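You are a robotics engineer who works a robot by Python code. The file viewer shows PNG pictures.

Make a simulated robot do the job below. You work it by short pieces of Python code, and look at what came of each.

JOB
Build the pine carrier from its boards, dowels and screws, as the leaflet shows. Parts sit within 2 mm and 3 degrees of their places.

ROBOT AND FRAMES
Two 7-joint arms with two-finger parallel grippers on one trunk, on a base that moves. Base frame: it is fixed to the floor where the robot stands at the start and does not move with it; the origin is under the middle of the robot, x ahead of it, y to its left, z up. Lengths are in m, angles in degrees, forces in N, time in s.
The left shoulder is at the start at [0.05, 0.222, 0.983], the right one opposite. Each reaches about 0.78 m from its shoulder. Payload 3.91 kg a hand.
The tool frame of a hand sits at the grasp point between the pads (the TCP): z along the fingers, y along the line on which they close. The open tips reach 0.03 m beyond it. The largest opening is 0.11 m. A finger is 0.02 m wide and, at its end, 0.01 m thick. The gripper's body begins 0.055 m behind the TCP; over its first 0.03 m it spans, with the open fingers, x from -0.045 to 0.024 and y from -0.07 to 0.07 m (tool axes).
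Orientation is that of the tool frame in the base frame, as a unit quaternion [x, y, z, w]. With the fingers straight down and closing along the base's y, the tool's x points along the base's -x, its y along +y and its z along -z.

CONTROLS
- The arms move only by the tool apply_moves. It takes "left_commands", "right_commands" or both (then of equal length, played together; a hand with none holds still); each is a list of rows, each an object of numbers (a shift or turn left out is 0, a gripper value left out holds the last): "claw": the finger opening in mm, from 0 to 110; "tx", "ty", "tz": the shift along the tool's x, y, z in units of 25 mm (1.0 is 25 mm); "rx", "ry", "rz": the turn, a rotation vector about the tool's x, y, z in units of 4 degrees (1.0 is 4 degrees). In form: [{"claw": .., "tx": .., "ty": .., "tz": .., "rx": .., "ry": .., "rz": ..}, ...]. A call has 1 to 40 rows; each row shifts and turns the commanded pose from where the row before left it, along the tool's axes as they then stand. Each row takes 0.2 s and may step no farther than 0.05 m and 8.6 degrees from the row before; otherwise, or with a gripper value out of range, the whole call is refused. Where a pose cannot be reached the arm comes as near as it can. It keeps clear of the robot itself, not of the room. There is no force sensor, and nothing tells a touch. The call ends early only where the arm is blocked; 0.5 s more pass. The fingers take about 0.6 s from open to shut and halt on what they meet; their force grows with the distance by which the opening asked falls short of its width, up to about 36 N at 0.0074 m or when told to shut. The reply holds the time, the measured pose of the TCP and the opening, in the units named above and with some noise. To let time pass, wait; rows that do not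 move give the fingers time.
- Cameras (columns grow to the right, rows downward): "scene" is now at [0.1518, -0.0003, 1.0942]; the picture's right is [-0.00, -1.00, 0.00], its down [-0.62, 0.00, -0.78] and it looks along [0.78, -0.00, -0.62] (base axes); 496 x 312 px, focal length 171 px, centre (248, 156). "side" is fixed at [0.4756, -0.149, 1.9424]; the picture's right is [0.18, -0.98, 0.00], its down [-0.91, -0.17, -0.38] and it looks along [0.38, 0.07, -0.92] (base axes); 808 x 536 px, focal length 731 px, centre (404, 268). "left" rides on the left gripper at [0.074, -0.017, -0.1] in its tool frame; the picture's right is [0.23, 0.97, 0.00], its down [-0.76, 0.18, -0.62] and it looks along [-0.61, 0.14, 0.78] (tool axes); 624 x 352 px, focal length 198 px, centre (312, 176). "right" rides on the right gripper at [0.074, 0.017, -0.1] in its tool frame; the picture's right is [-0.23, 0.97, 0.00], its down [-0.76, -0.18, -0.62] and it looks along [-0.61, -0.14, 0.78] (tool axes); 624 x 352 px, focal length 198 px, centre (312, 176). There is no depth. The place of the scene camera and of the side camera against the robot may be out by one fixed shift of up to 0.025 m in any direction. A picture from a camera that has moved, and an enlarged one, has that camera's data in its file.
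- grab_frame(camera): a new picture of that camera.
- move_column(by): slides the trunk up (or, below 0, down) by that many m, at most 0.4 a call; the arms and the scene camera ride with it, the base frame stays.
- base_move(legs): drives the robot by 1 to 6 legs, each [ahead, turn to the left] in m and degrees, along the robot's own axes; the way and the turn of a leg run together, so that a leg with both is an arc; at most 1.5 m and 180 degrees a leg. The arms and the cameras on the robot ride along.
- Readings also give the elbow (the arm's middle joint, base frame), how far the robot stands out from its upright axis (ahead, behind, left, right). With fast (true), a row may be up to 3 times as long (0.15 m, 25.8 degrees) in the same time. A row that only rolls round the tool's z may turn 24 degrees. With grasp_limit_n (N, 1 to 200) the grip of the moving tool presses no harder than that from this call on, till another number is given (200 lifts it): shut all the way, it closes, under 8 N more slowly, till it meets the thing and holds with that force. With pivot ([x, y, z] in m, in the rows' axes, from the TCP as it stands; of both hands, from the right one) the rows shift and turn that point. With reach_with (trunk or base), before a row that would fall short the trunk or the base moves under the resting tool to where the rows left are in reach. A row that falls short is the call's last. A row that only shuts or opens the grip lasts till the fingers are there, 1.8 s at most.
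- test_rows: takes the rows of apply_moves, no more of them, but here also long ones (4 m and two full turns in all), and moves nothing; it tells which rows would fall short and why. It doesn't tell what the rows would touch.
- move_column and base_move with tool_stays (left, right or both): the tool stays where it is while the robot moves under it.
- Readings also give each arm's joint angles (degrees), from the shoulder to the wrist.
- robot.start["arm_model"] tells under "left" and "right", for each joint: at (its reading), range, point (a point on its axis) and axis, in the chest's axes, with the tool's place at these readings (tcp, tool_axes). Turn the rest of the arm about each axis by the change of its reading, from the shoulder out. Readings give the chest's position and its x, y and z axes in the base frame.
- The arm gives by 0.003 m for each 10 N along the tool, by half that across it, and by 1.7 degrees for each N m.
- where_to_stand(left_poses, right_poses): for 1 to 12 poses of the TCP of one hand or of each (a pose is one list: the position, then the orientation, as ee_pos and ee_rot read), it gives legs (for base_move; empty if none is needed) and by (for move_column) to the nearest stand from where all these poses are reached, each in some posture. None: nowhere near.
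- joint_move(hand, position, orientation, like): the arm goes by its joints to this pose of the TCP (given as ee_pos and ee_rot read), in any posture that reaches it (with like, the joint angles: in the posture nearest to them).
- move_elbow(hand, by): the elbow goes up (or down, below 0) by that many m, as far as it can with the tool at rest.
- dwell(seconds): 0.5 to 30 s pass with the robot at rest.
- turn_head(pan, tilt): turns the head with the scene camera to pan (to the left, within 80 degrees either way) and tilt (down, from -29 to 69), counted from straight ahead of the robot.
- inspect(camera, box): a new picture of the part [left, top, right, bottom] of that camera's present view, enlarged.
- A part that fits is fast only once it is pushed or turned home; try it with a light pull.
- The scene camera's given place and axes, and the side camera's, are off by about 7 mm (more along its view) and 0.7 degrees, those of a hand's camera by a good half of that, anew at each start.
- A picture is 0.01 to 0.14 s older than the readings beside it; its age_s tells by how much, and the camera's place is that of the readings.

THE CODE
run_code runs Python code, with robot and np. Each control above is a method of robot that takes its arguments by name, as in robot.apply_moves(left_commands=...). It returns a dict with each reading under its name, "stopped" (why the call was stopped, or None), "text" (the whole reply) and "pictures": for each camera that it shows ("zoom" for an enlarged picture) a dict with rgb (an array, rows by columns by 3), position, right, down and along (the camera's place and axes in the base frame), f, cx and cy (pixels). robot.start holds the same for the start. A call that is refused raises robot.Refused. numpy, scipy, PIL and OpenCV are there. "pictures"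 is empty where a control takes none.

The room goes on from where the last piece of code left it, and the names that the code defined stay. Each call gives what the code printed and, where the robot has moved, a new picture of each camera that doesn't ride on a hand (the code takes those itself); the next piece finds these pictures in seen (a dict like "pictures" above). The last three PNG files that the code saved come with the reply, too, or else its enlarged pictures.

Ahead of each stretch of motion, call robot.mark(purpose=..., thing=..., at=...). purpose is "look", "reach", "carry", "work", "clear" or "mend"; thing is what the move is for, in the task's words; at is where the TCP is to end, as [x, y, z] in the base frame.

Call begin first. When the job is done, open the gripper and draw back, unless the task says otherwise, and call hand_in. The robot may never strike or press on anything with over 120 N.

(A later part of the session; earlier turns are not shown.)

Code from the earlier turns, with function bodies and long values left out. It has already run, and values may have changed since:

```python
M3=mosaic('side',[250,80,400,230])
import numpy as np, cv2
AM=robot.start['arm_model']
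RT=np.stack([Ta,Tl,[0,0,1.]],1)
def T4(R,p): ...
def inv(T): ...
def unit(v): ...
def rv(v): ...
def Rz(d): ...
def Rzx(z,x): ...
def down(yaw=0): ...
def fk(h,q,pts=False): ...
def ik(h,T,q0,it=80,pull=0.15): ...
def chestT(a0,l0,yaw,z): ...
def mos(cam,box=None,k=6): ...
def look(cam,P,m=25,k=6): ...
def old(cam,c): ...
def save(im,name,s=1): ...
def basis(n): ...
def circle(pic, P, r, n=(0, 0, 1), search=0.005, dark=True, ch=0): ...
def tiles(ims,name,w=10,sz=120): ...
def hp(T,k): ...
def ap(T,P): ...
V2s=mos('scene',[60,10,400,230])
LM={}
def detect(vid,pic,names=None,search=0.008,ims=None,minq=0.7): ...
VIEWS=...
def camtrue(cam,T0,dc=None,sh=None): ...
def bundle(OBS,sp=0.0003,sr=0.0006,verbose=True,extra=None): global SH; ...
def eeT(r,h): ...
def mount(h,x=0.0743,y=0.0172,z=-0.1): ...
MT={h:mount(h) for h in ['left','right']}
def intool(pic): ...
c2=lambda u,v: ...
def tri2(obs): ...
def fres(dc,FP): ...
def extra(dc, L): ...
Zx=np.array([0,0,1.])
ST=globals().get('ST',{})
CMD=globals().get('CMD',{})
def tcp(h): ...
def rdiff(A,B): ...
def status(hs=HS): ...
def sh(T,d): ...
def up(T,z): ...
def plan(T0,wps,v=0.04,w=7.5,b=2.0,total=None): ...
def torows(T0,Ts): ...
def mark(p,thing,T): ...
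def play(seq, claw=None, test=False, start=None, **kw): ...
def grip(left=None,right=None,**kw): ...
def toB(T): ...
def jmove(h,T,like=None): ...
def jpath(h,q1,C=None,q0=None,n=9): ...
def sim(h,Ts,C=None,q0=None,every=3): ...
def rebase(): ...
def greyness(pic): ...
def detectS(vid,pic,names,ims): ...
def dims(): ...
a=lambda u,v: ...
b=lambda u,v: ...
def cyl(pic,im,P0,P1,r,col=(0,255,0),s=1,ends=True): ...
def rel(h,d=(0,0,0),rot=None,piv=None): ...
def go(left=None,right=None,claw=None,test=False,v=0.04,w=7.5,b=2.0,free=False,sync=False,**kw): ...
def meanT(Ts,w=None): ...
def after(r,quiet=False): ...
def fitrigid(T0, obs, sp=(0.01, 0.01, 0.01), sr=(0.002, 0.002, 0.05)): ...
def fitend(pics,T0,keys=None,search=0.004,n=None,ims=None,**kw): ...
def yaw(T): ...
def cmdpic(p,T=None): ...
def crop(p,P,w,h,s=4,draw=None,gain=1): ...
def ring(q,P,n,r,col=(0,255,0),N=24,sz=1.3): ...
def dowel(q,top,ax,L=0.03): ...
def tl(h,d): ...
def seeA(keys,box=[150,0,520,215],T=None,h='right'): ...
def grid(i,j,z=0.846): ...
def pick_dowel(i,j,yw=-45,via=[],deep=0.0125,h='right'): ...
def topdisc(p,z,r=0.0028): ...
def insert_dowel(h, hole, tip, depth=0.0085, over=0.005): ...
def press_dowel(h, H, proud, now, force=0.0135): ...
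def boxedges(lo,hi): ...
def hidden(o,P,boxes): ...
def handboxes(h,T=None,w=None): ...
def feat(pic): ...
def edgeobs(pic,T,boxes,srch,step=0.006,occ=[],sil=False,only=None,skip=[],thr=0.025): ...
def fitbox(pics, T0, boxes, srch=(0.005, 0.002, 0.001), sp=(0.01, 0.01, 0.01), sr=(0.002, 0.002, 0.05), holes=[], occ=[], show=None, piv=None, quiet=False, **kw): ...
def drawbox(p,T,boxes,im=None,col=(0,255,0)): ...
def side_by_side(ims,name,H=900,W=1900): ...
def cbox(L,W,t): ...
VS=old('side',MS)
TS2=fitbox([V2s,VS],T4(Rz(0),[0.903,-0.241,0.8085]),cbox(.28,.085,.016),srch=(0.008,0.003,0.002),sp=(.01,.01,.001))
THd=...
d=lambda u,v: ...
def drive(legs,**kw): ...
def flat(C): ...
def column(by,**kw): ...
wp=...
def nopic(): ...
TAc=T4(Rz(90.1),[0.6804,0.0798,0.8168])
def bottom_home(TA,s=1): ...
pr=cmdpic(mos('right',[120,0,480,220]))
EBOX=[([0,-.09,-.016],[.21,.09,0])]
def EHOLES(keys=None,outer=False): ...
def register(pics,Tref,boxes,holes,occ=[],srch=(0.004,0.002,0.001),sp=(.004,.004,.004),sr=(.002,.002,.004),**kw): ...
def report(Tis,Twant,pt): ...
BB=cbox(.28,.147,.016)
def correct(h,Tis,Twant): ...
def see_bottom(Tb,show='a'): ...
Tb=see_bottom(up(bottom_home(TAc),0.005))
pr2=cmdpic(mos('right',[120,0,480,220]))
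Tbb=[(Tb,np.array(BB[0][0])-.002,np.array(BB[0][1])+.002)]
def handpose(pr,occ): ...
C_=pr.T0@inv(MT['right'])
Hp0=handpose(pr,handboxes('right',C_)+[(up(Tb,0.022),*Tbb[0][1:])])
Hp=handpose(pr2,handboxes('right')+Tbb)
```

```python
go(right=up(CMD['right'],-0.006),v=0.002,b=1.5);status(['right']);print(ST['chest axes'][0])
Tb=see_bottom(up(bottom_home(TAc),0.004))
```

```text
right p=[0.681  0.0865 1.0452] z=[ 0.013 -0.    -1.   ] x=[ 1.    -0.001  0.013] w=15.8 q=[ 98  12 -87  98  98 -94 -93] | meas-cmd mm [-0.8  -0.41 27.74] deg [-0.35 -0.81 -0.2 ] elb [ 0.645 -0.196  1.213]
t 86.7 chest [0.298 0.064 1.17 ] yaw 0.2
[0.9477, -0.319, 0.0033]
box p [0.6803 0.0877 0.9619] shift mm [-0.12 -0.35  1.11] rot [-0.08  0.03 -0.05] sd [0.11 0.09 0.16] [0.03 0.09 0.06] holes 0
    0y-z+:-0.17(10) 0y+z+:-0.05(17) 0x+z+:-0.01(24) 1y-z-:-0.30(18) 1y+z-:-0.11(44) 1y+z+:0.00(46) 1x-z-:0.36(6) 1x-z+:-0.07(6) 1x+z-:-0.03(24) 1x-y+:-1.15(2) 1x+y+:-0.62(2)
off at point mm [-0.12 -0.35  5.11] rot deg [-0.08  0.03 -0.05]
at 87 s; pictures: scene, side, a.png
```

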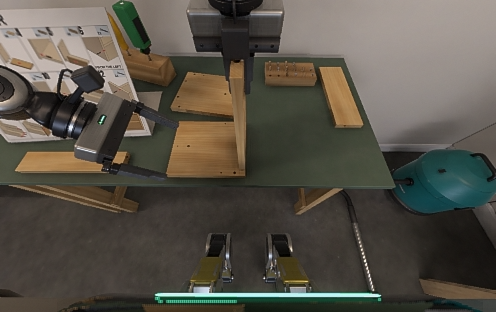

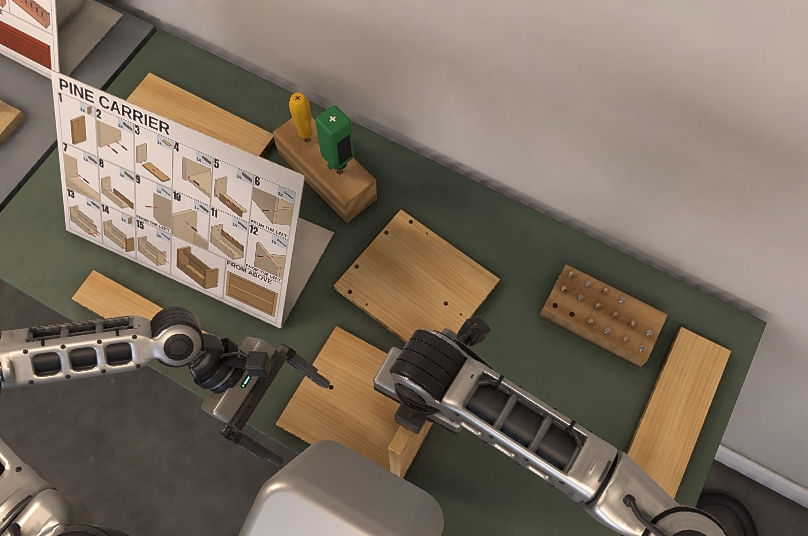

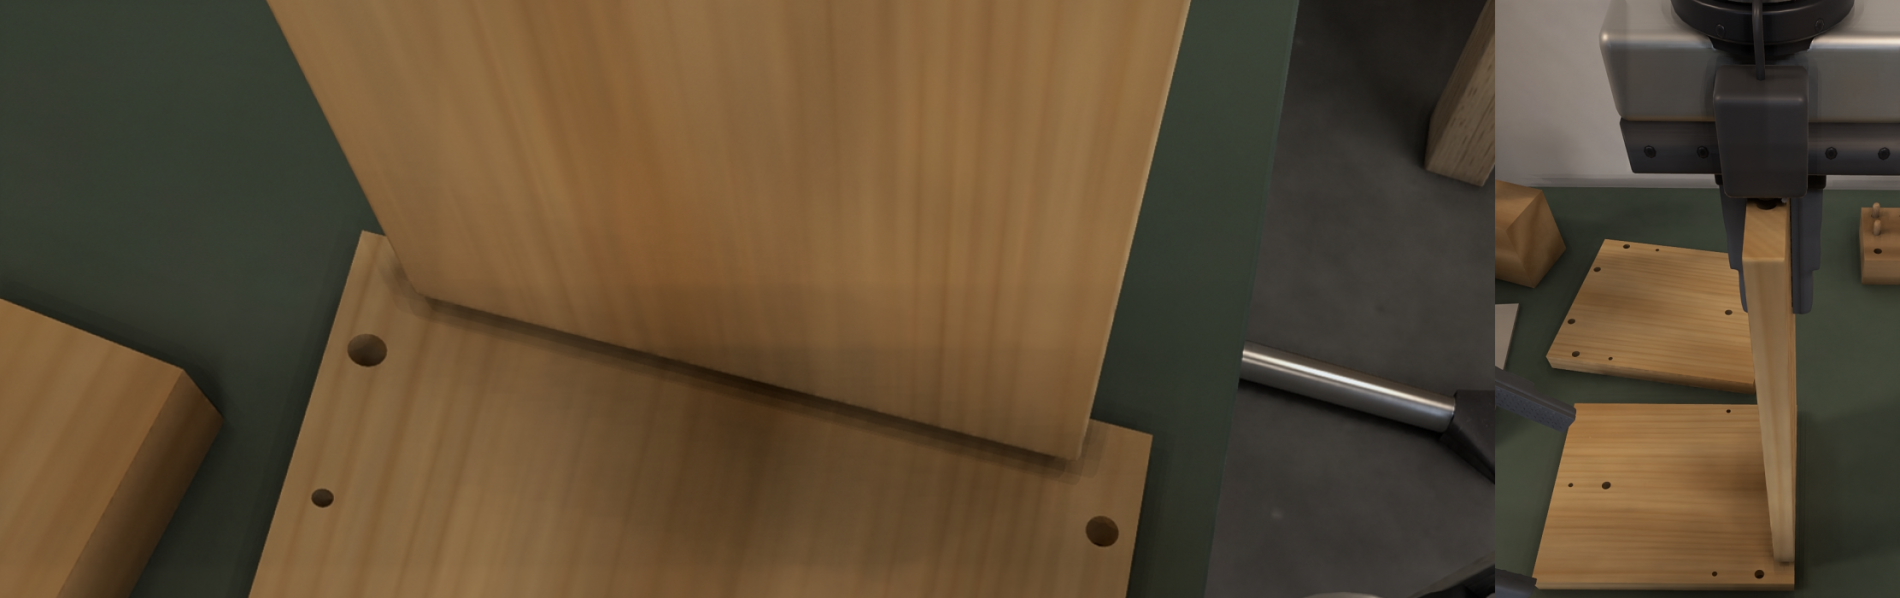

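```python
Tc=CMD['right'].copy()
go(right=sh(Tc,[0.003,0,0]),v=0.0015,b=1);status(['right']);print(ST['chest axes'][0])
Tb=see_bottom(up(bottom_home(TAc),0.004))
go(right=sh(Tc,[-0.003,0,0]),v=0.002,b=1);status(['right']);print(ST['chest axes'][0])
Tb=see_bottom(up(bottom_home(TAc),0.004))
```

```text
right p=[0.6823 0.0867 1.0456] z=[ 0.007 -0.001 -1.   ] x=[ 1.    -0.002  0.007] w=15.8 q=[ 98  12 -87  97  98 -94 -94] | meas-cmd mm [-2.45 -0.2  28.14] deg [-0.37 -0.47 -0.29] elb [ 0.645 -0.196  1.213]
t 87.3 chest [0.298 0.064 1.17 ] yaw 0.2
[0.9477, -0.319, 0.0039]
box p [0.6806 0.0877 0.9617] shift mm [-0.1  -0.32  0.9 ] rot [-0.09  0.15 -0.05] sd [0.11 0.09 0.16] [0.03 0.09 0.06] holes 0
    0y-z+:-0.20(10) 0y+z+:-0.04(17) 0x+z+:-0.00(24) 1y-z-:-0.26(19) 1y+z-:-0.12(45) 1y+z+:-0.00(46) 1x-z-:0.34(6) 1x-z+:-0.06(6) 1x+z-:0.00(24) 1x-y+:-1.02(2) 1x+y+:-0.48(2)
off at point mm [-0.1  -0.32  4.9 ] rot deg [-0.09  0.15 -0.05]
right p=[0.679  0.0873 1.045 ] z=[ 0.015  0.003 -1.   ] x=[ 1.    -0.002  0.015] w=15.8 q=[ 98  12 -87  98  98 -94 -93] | meas-cmd mm [ 0.28  0.44 27.56] deg [-0.18 -0.94 -0.27] elb [ 0.643 -0.198  1.214]
t 88.3 chest [0.301 0.064 1.169] yaw 0.2
[0.9478, -0.319, 0.0027]
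box p [0.6801 0.0877 0.9614] shift mm [-0.12 -0.34  0.64] rot [-0.08 -0.07 -0.05] sd [0.12 0.09 0.16] [0.03 0.09 0.06] holes 0
    0y-z+:-0.19(10) 0y+z+:-0.06(17) 0x+z+:-0.01(24) 1y-z-:-0.28(18) 1y+z-:-0.10(44) 1y+z+:0.01(46) 1x-z-:-0.21(5) 1x-z+:-0.08(5) 1x+z-:-0.04(24) 1x-y+:-1.15(2) 1x+y+:-0.62(2)
off at point mm [-0.12 -0.34  4.64] rot deg [-0.08 -0.07 -0.05]
at 88 s; pictures: scene, side, a.png
```

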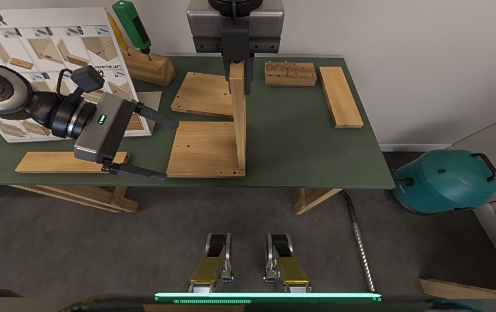

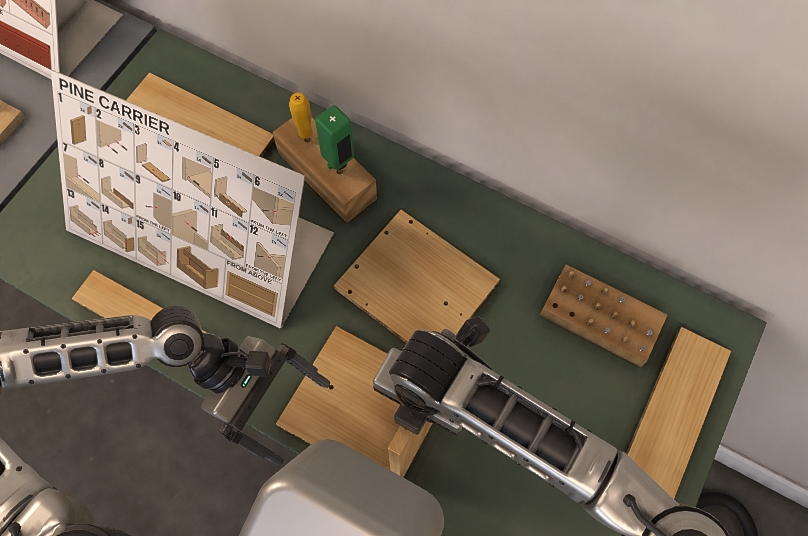

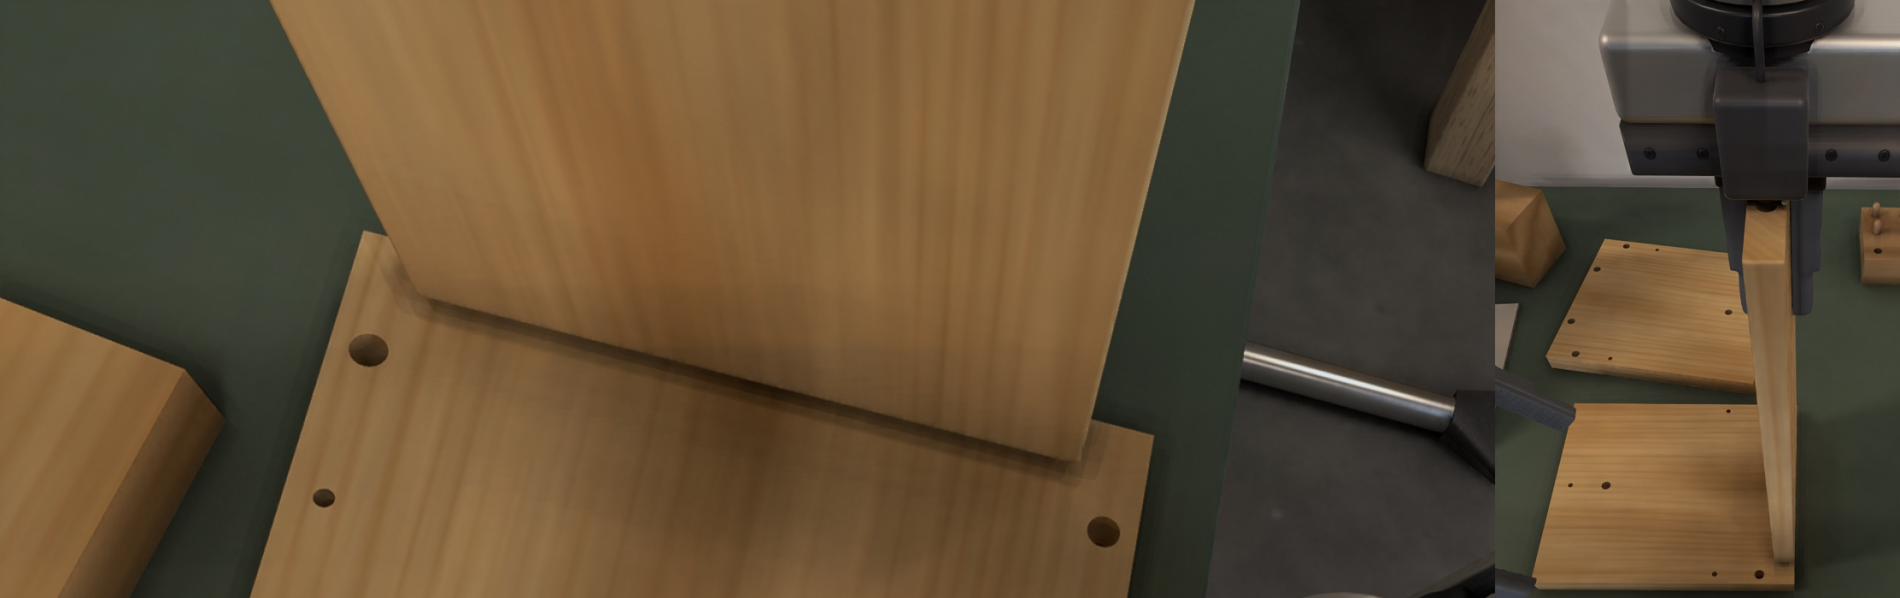

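```python
def rock(h,Tc,foot,axis,amp,n,dz,rows=3):
    Ts=[];cur=-0.55*amp if rock.first else 0;prev=np.array([0.])
    N=n*2*rows
    for i in range(1,N+1):
        a=amp*np.sin(2*np.pi*i/(2*rows)+0)/np.sin(np.pi/3 if rows==3 else np.pi/2);R=rv(np.array(axis)*a)
        Ts.append(up(T4(R@Tc[:3,:3],foot+R@(Tc[:3,3]-foot)),-dz*i/N))
    play({h:Ts});return up(Tc,-dz)
rock.first=False
foot=np.array([0.6804,0.0878,0.8168-0.028])
mark('work','bottom board',up(Tc,-0.004))
Tc=rock('right',Tc,foot,[0,1,0],1.3,4,0.0026,rows=4);status(['right']);print(ST['chest axes'][0])
Tb=see_bottom(up(bottom_home(TAc),0.002))
```

```text
right p=[0.6797 0.0872 1.0417] z=[ 0.011  0.002 -1.   ] x=[ 1.    -0.002  0.011] w=15.8 q=[ 97  12 -87  98  97 -93 -93] | meas-cmd mm [-2.04  0.26 26.91] deg [-0.23 -0.69 -0.26] elb [ 0.647 -0.199  1.209]
t 95.0 chest [0.3   0.065 1.174] yaw 0.2
[0.9478, -0.3189, 0.0033]
box p [0.6799 0.0876 0.9575] shift mm [-0.13 -0.31 -1.33] rot [-0.05 -0.13 -0.07] sd [0.12 0.09 0.17] [0.03 0.09 0.06] holes 0
    0y-z+:-0.18(11) 0y+z+:-0.07(18) 0x+z+:0.00(24) 1y-z-:-0.32(18) 1y+z-:-0.14(44) 1y+z+:-0.00(46) 1x-z-:1.12(5) 1x-z+:-0.10(6) 1x+z-:-0.08(24) 1x-y+:-1.21(2) 1x+y+:0.56(2)
off at point mm [-0.13 -0.31  0.67] rot deg [-0.05 -0.13 -0.07]
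at 95 s; pictures: scene, side, a.png
```

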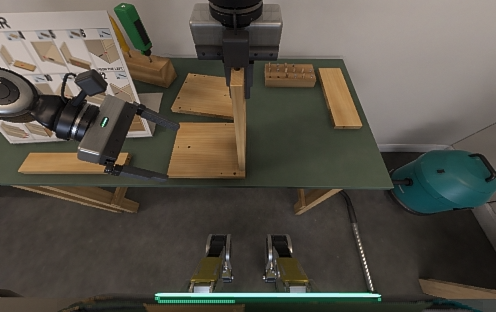

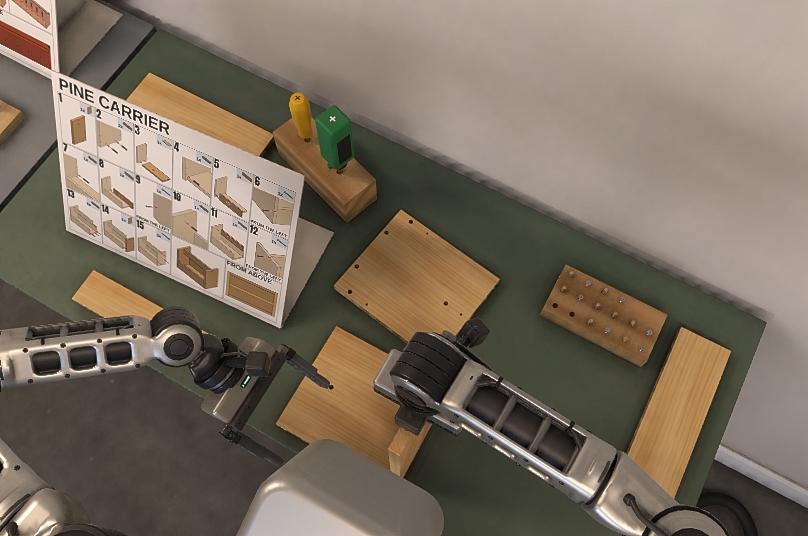

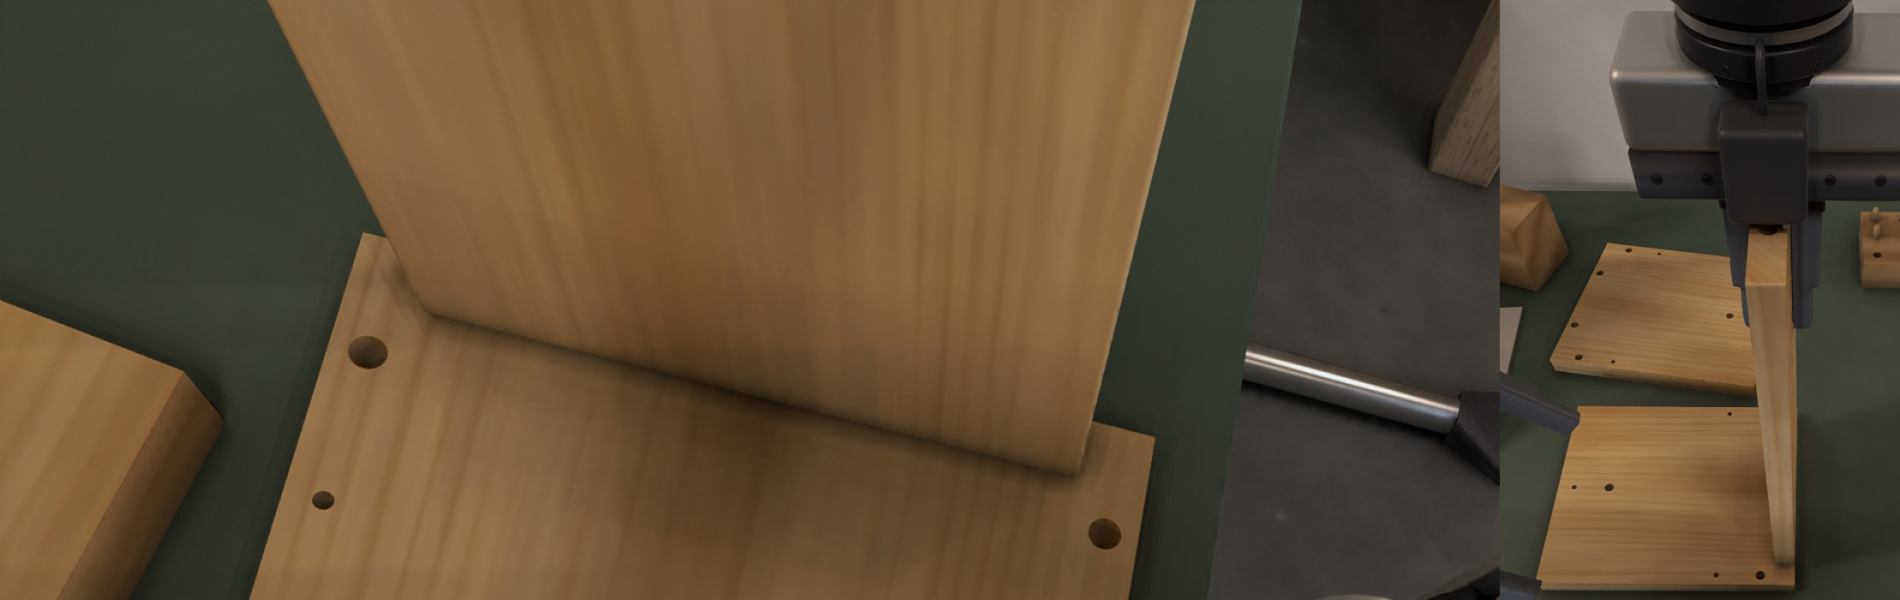

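```python
Tc=rock('right',Tc,foot,[0,1,0],1.3,2,0.002,rows=4);status(['right']);print(ST['chest axes'][0])
Tb=see_bottom(up(bottom_home(TAc),0.0))
```

```text
right p=[0.6807 0.0877 1.0407] z=[ 0.006  0.001 -1.   ] x=[ 1.    -0.001  0.006] w=15.8 q=[ 97  12 -87  98  97 -94 -94] | meas-cmd mm [-1.04  0.84 27.85] deg [-0.3  -0.42 -0.23] elb [ 0.646 -0.196  1.209]
t 98.5 chest [0.3   0.065 1.174] yaw 0.2
[0.9477, -0.319, 0.0036]
box p [0.6804 0.0877 0.9572] shift mm [-0.1  -0.28  0.44] rot [-0.07  0.05 -0.08] sd [0.12 0.09 0.17] [0.03 0.09 0.06] holes 0
    0y-z+:-0.20(11) 0y+z+:-0.06(18) 0x+z+:-0.02(24) 1y-z-:-0.29(18) 1y+z-:-0.13(44) 1y+z+:-0.01(46) 1x-z-:-0.23(5) 1x-z+:-0.12(6) 1x+z-:-0.04(24) 1x-y+:-1.35(2) 1x+y+:-0.22(2)
off at point mm [-0.1  -0.28  0.44] rot deg [-0.07  0.05 -0.08]
at 99 s; pictures: scene, side, a.png
```

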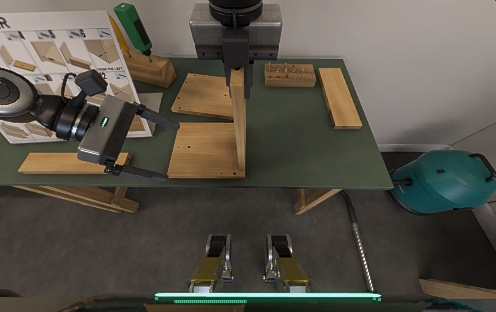

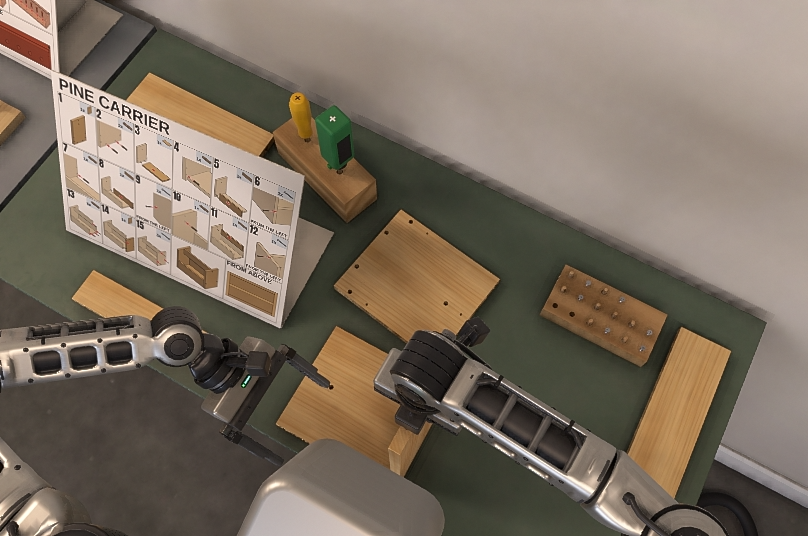

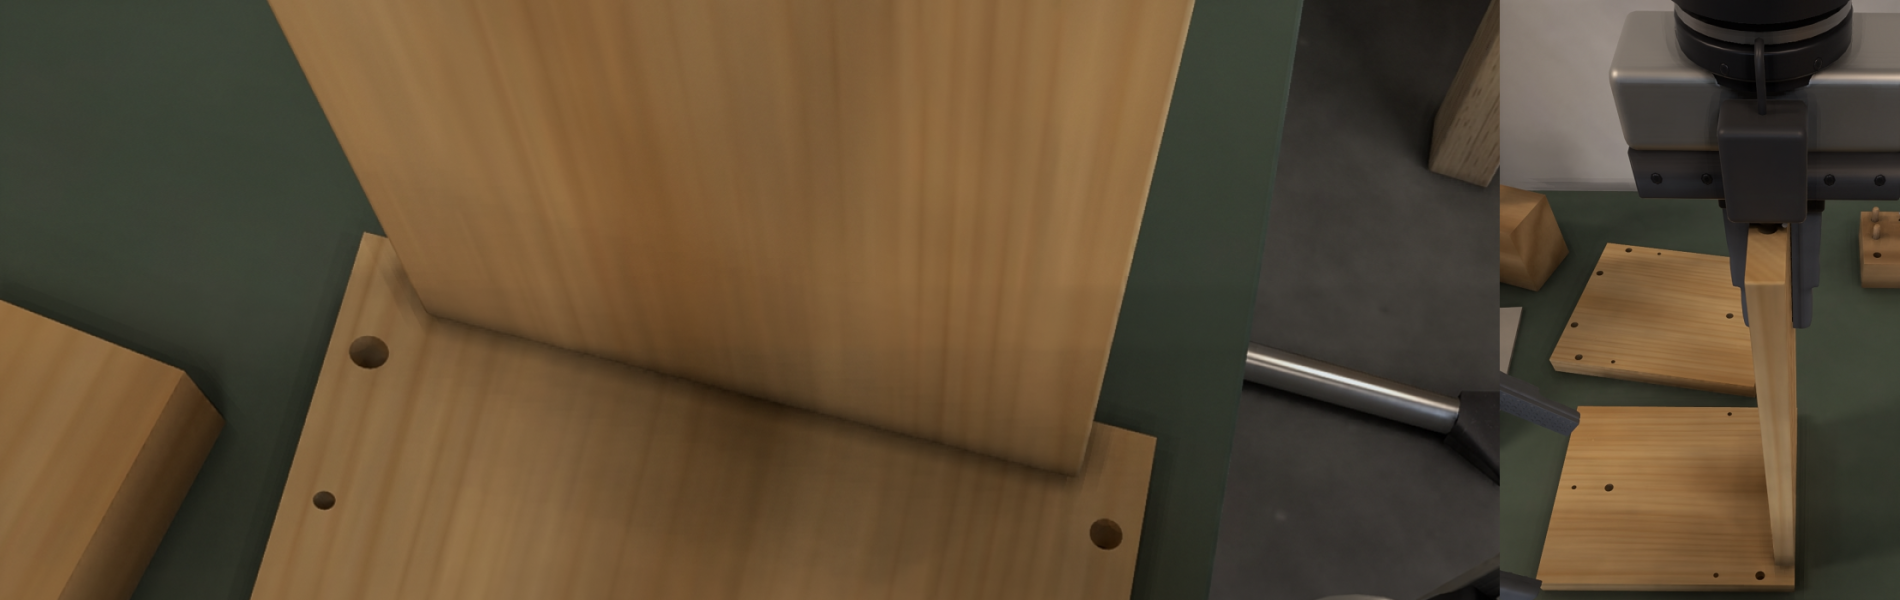

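```python
Th=up(CMD['right'],0.0278);GA=inv(Th)@TAc
mark('work','bottom board',up(Th,0.035))
go(right=[(Th,0.012),(up(Th,0.036),0.012)]);status(['right'])
ps=look('scene',[[0.6,0.3,0.85],[0.77,0.05,0.85],[0.6,0.05,1.14],[0.77,0.1,1.14]],m=8)
ABOT=([0,-.0735,0.0003],[.016,.0735,.2803])
Tl=fitbox([ps],up(TAc,0.034),EBOX+[ABOT],holes=EHOLES(['s+','ss+','ss-','hd','hs']),occ=handboxes('right')+handboxes('left'),srch=(0.006,0.003,0.001),sr=(.02,.02,.01),show='a')
print(rdiff(Tl,TAc),Tl[:3,3])
```

```text
right p=[0.6819 0.0855 1.0743] z=[-0.004  0.008 -1.   ] x=[ 1.    -0.002 -0.004] w=15.8 q=[100  12 -84  97 102 -96 -94] | meas-cmd mm [ 0.18 -1.42 -2.34] deg [ 0.13  0.14 -0.27] elb [ 0.643 -0.199  1.227]
t 101.2 chest [0.302 0.065 1.171] yaw 0.2
box p [0.6779 0.0794 0.851 ] shift mm [-2.49 -0.36  0.18] rot [ 0.22  0.65 -0.12] sd [0.11 0.05 0.16] [0.02 0.04 0.03] holes 5
    0y-z+:0.02(30) 0y+z-:0.03(25) 0y+z+:-0.03(36) 0x-z-:0.04(54) 0x-z+:0.17(36) 0x+z+:0.00(29) 0x-y-:-0.05(22) 0x-y+:0.33(46) 0x+y+:0.01(46)
[ 0.2183  0.6545 -0.1238] [0.6779 0.0794 0.851 ]
at 101 s; pictures: scene, side, a.png
```

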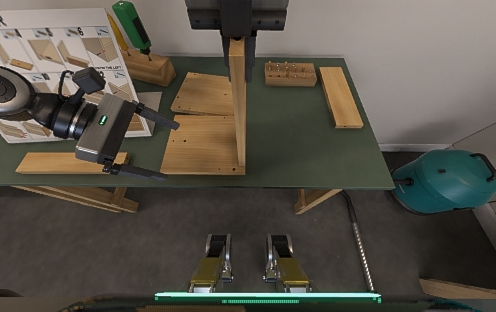

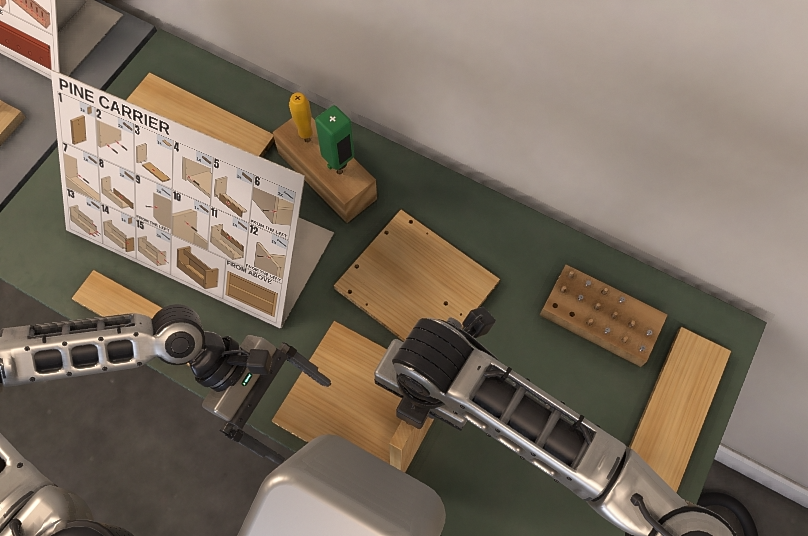

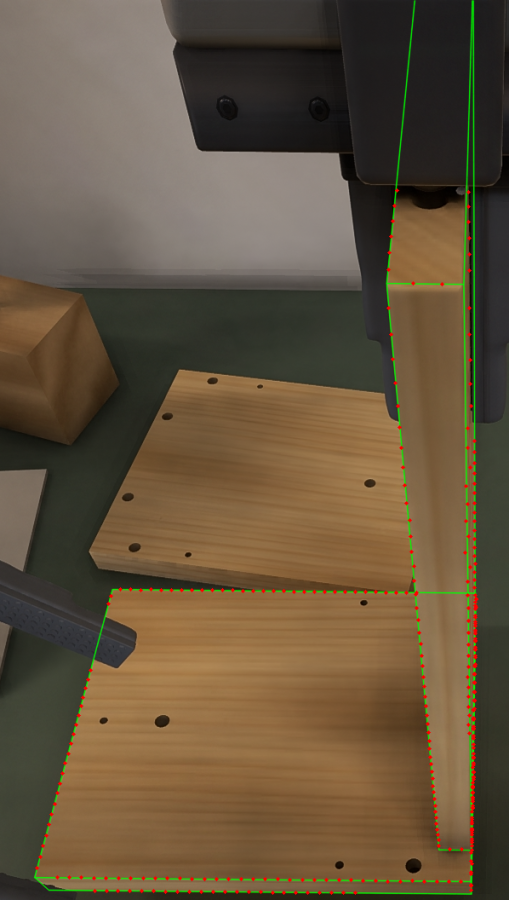

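```python
GA=inv(CMD['right'])@Tl
TAp=T4(np.eye(3),[0.61,0.012,0.8168]);Tr=TAp@inv(GA)
mark('carry','end board with bottom',Tr)
go(right=[up(Tr,0.035),(up(Tr,0.008),0.012),(up(Tr,-0.0025),0.005)],w=6);status(['right'])
def obs_pose(s,p,t=48): return T4(Rzx([0,s*np.sin(np.radians(t)),-np.cos(np.radians(t))],[0,0,1]),p)
TRo=obs_pose(1,[0.72,-0.15,0.96])
wp=[(up(Tr,0.105),0.03),T4(down(90),[0.67,-0.10,1.14]),obs_pose(1,[0.72,-0.16,1.04],30),TRo]
sim('right',plan(CMD['right'],wp),every=4)
grip(right=45)
go(right=wp,test=True);nopic()
```

```text
Traceback (most recent call last):
  File "code59", line 4, in <module>
    mark('carry','end board with bottom',Tr)
    ~~~~^^^^^^^^^^^^^^^^^^^^^^^^^^^^^^^^^^^^
  File "code8", line 6, in frT
    def frT(p): p=np.asarray(p,float);return p[...,0:1]*Ta+p[...,1:2]*Tl+p[...,2:3]*np.array([0,0,1.])
                                             ~~~~~~~~~~~~~^~~~~~~~~~~~~~
ValueError: operands could not be broadcast together with shapes (3,) (4,4)
at 101 s; pictures: none, as the robot has not moved
```

```python
def toT(P): return np.asarray(P,float)@RT
def frT(p): return np.asarray(p,float)@RT.T
mark('carry','end board with bottom',Tr)
go(right=[up(Tr,0.035),(up(Tr,0.008),0.012),(up(Tr,-0.0025),0.005)],w=6);status(['right'])
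def obs_pose(s,p,t=48): return T4(Rzx([0,s*np.sin(np.radians(t)),-np.cos(np.radians(t))],[0,-s,0]) if t<1 else Rzx([0,s*np.sin(np.radians(t)),-np.cos(np.radians(t))],[0,0,1]),p)
TRo=obs_pose(1,[0.72,-0.15,0.96])
print(CMD['right'],TRo)
mark('clear','bottom board',up(Tr,0.105))
grip(right=45)
nopic()
```

```text
right p=[0.6171 0.0105 1.0414] z=[ 0.005 -0.006 -1.   ] x=[-0.002 -1.     0.006] w=15.8 q=[105  28 -93 122 104 -87   4] | meas-cmd mm [-1.24 -0.25  1.41] deg [ 0.22 -0.19 -0.32] elb [ 0.617 -0.273  1.242]
t 105.8 chest [0.301 0.065 1.173] yaw 0.2
[[ 0.0032 -1.      0.002   0.6183]
 [-0.9999 -0.0033 -0.0102  0.0107]
 [ 0.0102 -0.002  -0.9999  1.0399]
 [ 0.      0.      0.      1.    ]] [[ 0.      1.      0.      0.72  ]
 [ 0.6691 -0.      0.7431 -0.15  ]
 [ 0.7431  0.     -0.6691  0.96  ]
 [ 0.      0.      0.      1.    ]]
at 107 s; pictures: scene, side
```

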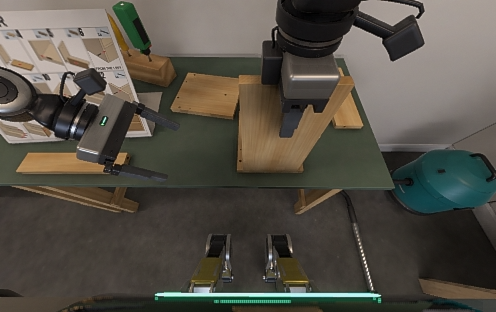

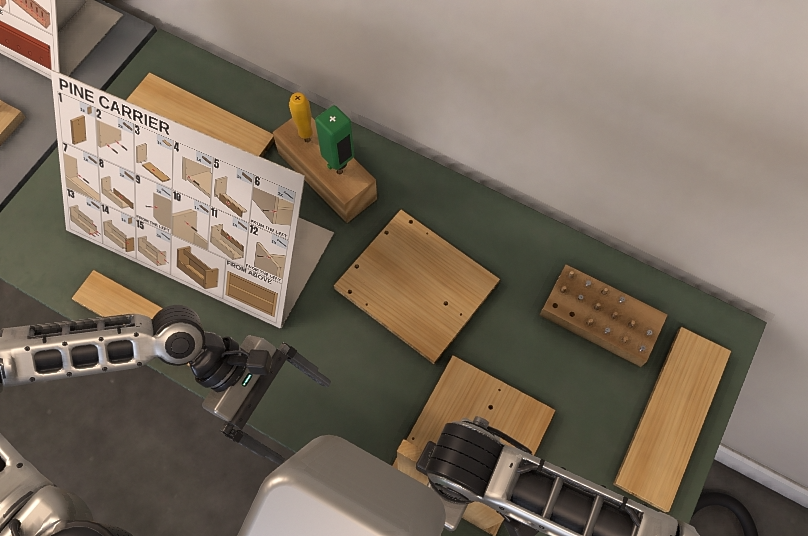

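```python
T0_=CMD['right'].copy()
wp=[(sh(T0_,[0,-0.02,0.015]),0.02),sh(T0_,[0,-0.12,0.03]),T4(rv([20,0,0])@down(10),[0.66,-0.175,1.04]),obs_pose(1,[0.635,-0.15,0.96])]
sim('right',plan(CMD['right'],wp),every=4)
def lean(az,t=30):
    u=np.array([np.cos(np.radians(az)),np.sin(np.radians(az)),0]);s,c=np.sin(np.radians(t)),np.cos(np.radians(t))
    return Rzx(-u*s-Zx*c,u*c-Zx*s),u
def slant(P,az,s=0.004,drop=0.0078,t=30):
    R,u=lean(az,t);return T4(R,np.asarray(P)-u*s-Zx*drop-R[:,2]*0.03)
C3=chestT(0.39,0.065,0,1.173)
TG=slant(grid(2,0),152);TI=slant(hp(TAp,'s+')+[0,0,0.04],45)
q=sim('left',plan(sh(CMD['left'],[0.089,0,0]),[T4(lean(200,35)[0],[0.84,0.16,0.96]),up(TG,0.05),TG]),C3,every=4)
sim('left',plan(TG,[up(TG,0.05),T4(lean(100)[0],[0.80,0.13,0.92]),TI]),C3,q,every=4)
go(right=wp,test=True);nopic()
```

```text
0 [107.  28. -94. 122. 105. -86.   2.] err 0.000 elb [ 0.61 -0.28  1.25]
   4 [112.  52. -95. 129. 109. -91. -11.] err 0.000 elb [ 0.54 -0.38  1.24]
   8 [106.  61. -93. 126. 109. -90.   5.] err 0.000 elb [ 0.51 -0.41  1.22]
   12 [ 98.  69. -87. 123. 109. -87.  23.] err 0.000 elb [ 0.48 -0.43  1.19]
   16 [ 89.  74. -81. 120. 110. -82.  43.] err 0.000 elb [ 0.45 -0.44  1.17]
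   20 [ 79.  75. -77. 118. 115. -78.  65.] err 0.000 elb [ 0.45 -0.44  1.16]
   24 [ 66.  78. -71. 118. 119. -71.  85.] err 0.000 elb [ 0.43 -0.44  1.15]
   28 [ 53.  82. -66. 120. 123. -59. 104.] err 0.000 elb [ 0.41 -0.45  1.14]
   30 [ 48.  83. -63. 121. 123. -55. 109.] err 0.000 elb [ 0.4  -0.45  1.14]
   0 [ 79.  83. -99. 129. 119. -46. 113.] err 0.000 elb [0.49 0.58 1.16]
   4 [ 72.  67. -82. 127.  94. -63. 126.] err 0.000 elb [0.57 0.55 1.14]
   8 [ 78.  50. -83. 124.  75. -81. 124.] err 0.000 elb [0.64 0.5  1.13]
   12 [ 87.  34. -95. 119.  61. -89. 117.] err 0.000 elb [0.7  0.44 1.16]
   16 [ 86.  22. -98. 102.  50. -82.  93.] err 0.000 elb [0.72 0.38 1.15]
   20 [ 77.   2. -86.  57.  59. -61.  38.] err 0.000 elb [0.73 0.28 1.11]
   23 [ 71.  -9. -80.  34.  59. -53.  18.] err 0.000 elb [0.72 0.22 1.08]
   0 [ 71.  -8. -79.  36.  58. -54.  19.] err 0.000 elb [0.72 0.23 1.08]
   4 [ 69.  18. -77.  80.  62. -64.  13.] err 0.000 elb [0.71 0.36 1.07]
   8 [ 63.  41. -75. 109.  77. -65. -13.] err 0.000 elb [0.66 0.47 1.07]
   12 [ 60.  43. -77. 117.  85. -68. -38.] err 0.000 elb [0.64 0.47 1.06]
   16 [ 58.  38. -83. 120.  86. -73. -56.] err 0.000 elb [0.65 0.45 1.04]
   17 [ 58.  37. -84. 120.  86. -74. -57.] err 0.000 elb [0.65 0.45 1.04]
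31 rows: every row is in reach
at 107 s; pictures: scene, side
```

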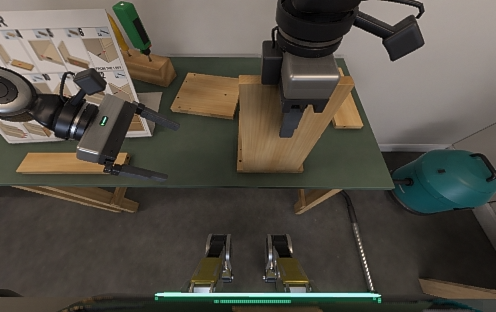

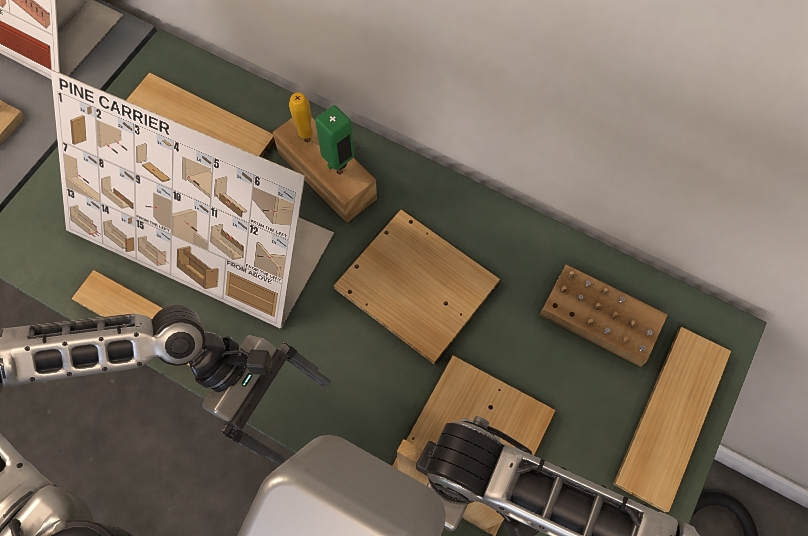

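```python
lib=r'''
def boxpts(lo,hi,step=0.012):
    ax=[np.linspace(l,h,max(2,int(np.ceil((h-l)/step))+1)) for l,h in zip(lo,hi)];G=np.stack(np.meshgrid(*ax,indexing='ij'),-1).reshape(-1,3)
    return G[((np.abs(G-lo)<1e-9)|(np.abs(G-hi)<1e-9)).any(1)]
def sdf(P,T,lo,hi):
    q=ap(inv(T),P);d=np.maximum(np.array(lo)-q,q-np.array(hi));return np.linalg.norm(np.clip(d,0,None),axis=1)+np.minimum(d.max(1),0)
def robotpts(h,q,C,T,w,held=None):
    F,P,A=fk(h,q,True);P=ap(C,P);s=-1 if h=='left' else 1;w=w/2;O={}
    O['upper']=(np.linspace(P[1],P[3],10),0.048);O['fore']=(np.linspace(P[3],P[5],14),0.034);O['wrist']=(ap(T,np.linspace([0,0,-.19],[0,0,-.125],4)),0.042)
    O['body']=(ap(T,np.r_[boxpts([-.024,-.064,-.115],[.024,.064,-.055]),boxpts([-.045,-.02,-.105],[-.024,.02,-.055]),boxpts([-.014,-w-.018,-.085],[.014,w+.018,-.05])]),0)
    O['cam']=(ap(T,np.linspace([.03,0,-.135],[.082,s*.019,-.11],4)),np.array([.01,.01,.012,.023]))
    O['fing']=(ap(T,np.r_[boxpts([-.01,w,0],[.01,w+.01,.03],.006),boxpts([-.01,-w-.01,0],[.01,-w,.03],.006),boxpts([-.011,w,-.055],[.011,w+.015,0]),boxpts([-.011,-w-.015,-.055],[.011,-w,0])]),0)
    if held is not None: O['held']=(ap(T@held[0],np.concatenate([boxpts(lo,hi,0.015) for lo,hi in held[1]])),0)
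    return O
WORLD=globals().get('WORLD',{})
def check(h,Ts,w=None,C=None,q0=None,held=None,skip=[],lim=0.03,other=True):
    C=ST['C'] if C is None else C;q=np.array(ST[h+'_joint angles'] if q0 is None else q0,float);w=ST[h+'_gripper_width'] if w is None else w;best={};rg=np.array(AM[h]['range']);mm=99;me=0
    W=dict(WORLD);W['chest']=(C,[([-.1,-.13,-.12],[.14,.13,.06]),([-.1,-.15,-.55],[.10,.15,-.12]),([0,-.06,.06],[.18,.06,.26])])
    o='right' if h=='left' else 'left'
    if other:
        Oo=robotpts(o,ST[o+'_joint angles'],C,C@inv(ST['C'])@CMD[o],ST[o+'_gripper_width']);Po=np.concatenate([v[0] for v in Oo.values()]);Ro=np.concatenate([np.zeros(len(v[0]))+v[1] for v in Oo.values()])
        from scipy.spatial import cKDTree;tree=cKDTree(Po)
    for i,T in enumerate(Ts):
        q,e=ik(h,inv(C)@T,q,it=22);mm=min(mm,np.minimum(q-rg[:,0],rg[:,1]-q).min());me=max(me,e)
        for part,(P,r) in robotpts(h,q,C,T,w,held).items():
            D={k:min((sdf(P,To,lo,hi)-r).min() for lo,hi in bx) for k,(To,bx) in W.items() if not(k=='chest' and part=='upper')}
            if other: d,j=tree.query(P,k=8);D['otherarm']=((d-Ro[j]).min(1)-r).min()
            for k,d in D.items():
                if k in skip or (part,k) in skip: continue
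                if d<best.get((part,k),(lim,))[0]: best[(part,k)]=(d,i)
    print(h,len(Ts),'rows, end q',q.round(),'limit margin %.0f err %.3f |'%(mm,me),', '.join('%s-%s %.0f@%d'%(*k,v[0]*1e3,v[1]) for k,v in best.items()));return q
'''
open('lib11.py','w').write(lib);exec(lib)
I4=np.eye(4)
print(tri2([(VS,(52*3,71*3)),(VIEWS['c0'],(111,76))]),tri2([(old('side',M3),(330,574)),(VIEWS['c0'],(589,92)),(V2s,c2(146,115))]),tri2([(VIEWS['s0'],(64,533)),(V2s,c2(450,818))]),tri2([(old('side',M3),(495,232)),(V2s,c2(259,63))]),tri2([(old('side',M3),(538,550)),(V2s,c2(445,366))]),tri2([(old('side',M3),(286,107)),(V2s,c2(156,109))]))
LTR=np.array([0.872,0.376,1.069]);LTL=np.array([0.836,0.787,1.072]);LBR=np.array([0.725,0.366,0.804])
ey=unit(LTL-LTR);ez=unit(LTR-LBR);ez=unit(ez-ey*(ey@ez))
WORLD.update({'table':(I4,[([.569,-.315,.77],[1.13,2.0,.8007])]),'wall':(I4,[([1.135,-2,0],[1.3,2,2])]),
 'leaflet':(T4(np.stack([np.cross(ey,ez),ey,ez],1),LBR),[([-.002,0,0],[.005,.415,.305])]),
 'drivers':(T4(Rz(-20),[0.989,0.409,0.80]),[([-.035,-.055,0],[.035,.14,.073]),([-.026,-.023,.07],[.026,.023,.232]),([-.016,.068,.07],[.016,.102,.20])]),
 'block':(I4,[([.955,-.172,.8],[1.046,.009,.8312])]),
 'B':(T4(Rz(-99.1),(LM['Bb+']+LM['Bb-'])/2+[0.0013,0.008,0.0015]),EBOX),
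 'handle':(THd,cbox(.28,.058,.018)),'side2':(TS2,cbox(.28,.085,.016)),'asm':(TAp,EBOX+[ABOT])})
check('right',plan(CMD['right'],wp))
mark('clear','bottom board',wp[-1]);go(right=wp)
mark('reach','dowel',TG);drive([[0.09,0]]);status()
wl=[T4(lean(205,35)[0],[0.83,0.16,0.96]),up(TG,0.06),(up(TG,0.028),0.015)]
check('left',plan(CMD['left'],wl),w=0.018);go(left=wl,test=True);nopic()
```

```text
(array([0.8437, 0.7962, 1.0703]), array([0.0007, 0.0007])) (array([0.8782, 0.3816, 1.0647]), array([0.0001, 0.0012, 0.0013])) (array([0.7274, 0.3711, 0.8021]), array([0.0002, 0.0002])) (array([0.9975, 0.4133, 1.0258]), array([0., 0.])) (array([0.9964, 0.4142, 0.8693]), array([0.0001, 0.0001])) (array([1.0198, 0.4936, 0.9959]), array([0.0002, 0.0002]))
right 31 rows, end q [ 48.  83. -63. 121. 123. -55. 109.] limit margin 15 err 0.000 | wrist-asm 29@0, body-asm -2@0, fing-asm 14@0
left p=[0.6947 0.254  0.9509] z=[ 0.    -0.743 -0.669] x=[-0.    -0.669  0.743] w=109.9 q=[  88   84 -110  129  122  -45  112] | meas-cmd mm [0.6  1.66 0.87] deg [-0.01 -0.04 -0.27] elb [0.492 0.578 1.165]
right p=[ 0.725  -0.1501  0.959 ] z=[ 0.004  0.74  -0.672] x=[0.    0.672 0.74 ] w=44.8 q=[  85   84 -102  121  127  -51  106] | meas-cmd mm [-0.97  1.09 -0.98] deg [-0.24 -0.15 -0.18] elb [ 0.496 -0.45   1.164]
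t 114.5 chest [0.393 0.064 1.173] yaw 0.2
left 25 rows, end q [ 73.  -6. -79.  40.  59. -56.  21.] limit margin 15 err 0.000 | fing-block 30@24
25 rows: every row is in reach
at 115 s; pictures: scene, side
```

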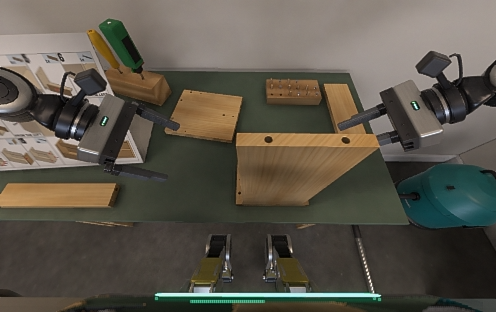

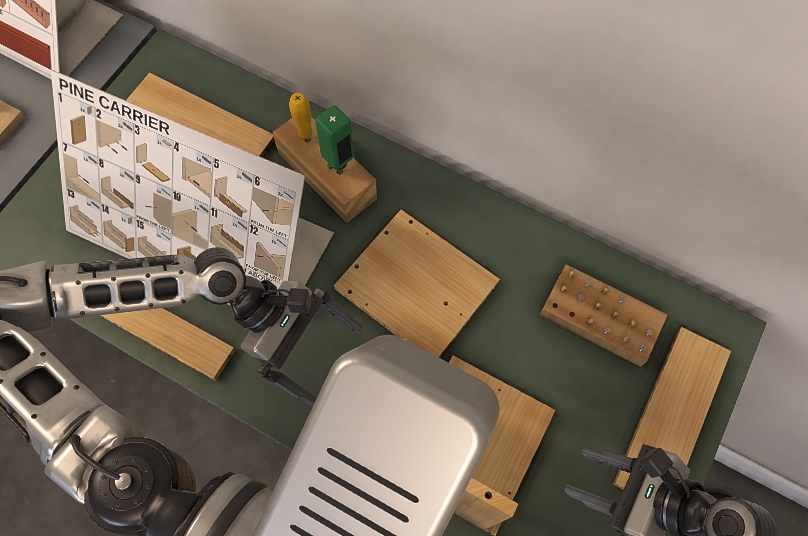

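```python
LTR=np.array([0.878,0.3816,1.065]);LTL=np.array([0.8437,0.796,1.070]);LBR=np.array([0.7274,0.371,0.802]);ey=unit(LTL-LTR);ez=unit(LTR-LBR);ez=unit(ez-ey*(ey@ez))
WORLD['leaflet']=(T4(np.stack([np.cross(ey,ez),ey,ez],1),LBR),[([-.002,0,0],[.005,.418,.305])]);WORLD['drivers']=(T4(Rz(-17),[0.997,0.414,0.80]),WORLD['drivers'][1])
CMD['left']=sh(T4(Rz(-0.15)@CMD['left'][:3,:3],CMD['left'][:3,3]),[0.0002,0.0011,0.0002])
mark('reach','dowel',TG);go(left=wl,claw={'left':{4:18}});status(['left'])
p=cmdpic(mos('left',[200,20,430,210]))
BLK=[([-.015,-.165,-.0305],[.075,.015,0])];TK=T4(Rz(-0.33),grid(0,0,0.8312))
Tk=fitbox([p],TK,BLK,holes=[([0,0,0],[0,0,1],.0045),([0,-.03,0],[0,0,1],.0045)],occ=handboxes('left',CMD['left']),sp=(.004,.004,.004),sr=(.002,.002,.004))
im=drawbox(p,Tk,BLK);p2=crop(p,ap(Tk,[.06,0,.008]),160,160,5);dowel(p2,ap(Tk,[.06,0,.0148]),[0,0,-1],L=0.0163);side_by_side([im,p2],'a')
```

```text
left p=[ 1.0198 -0.0015  0.8942] z=[ 0.441 -0.236 -0.866] x=[-0.764  0.408 -0.5  ] w=18.4 q=[  83   -8 -108   40   86  -46   25] | meas-cmd mm [-0.82 -0.45  2.03] deg [-0.02  0.01 -0.1 ] elb [0.73  0.231 1.134]
t 120.0 chest [0.393 0.064 1.174] yaw 0.2
box p [ 0.9692 -0.0041  0.8297] shift mm [-1.07  1.73 -1.51] rot [ 0.02 -0.03  0.14] sd [0.05 0.09 0.15] [0.07 0.07 0.08] holes 1
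    0y+z-:0.06(9) 0y+z+:-0.02(12) 0x+z+:0.01(25) 0x+y+:-0.04(5)
at 120 s; pictures: scene, side, a.png
```

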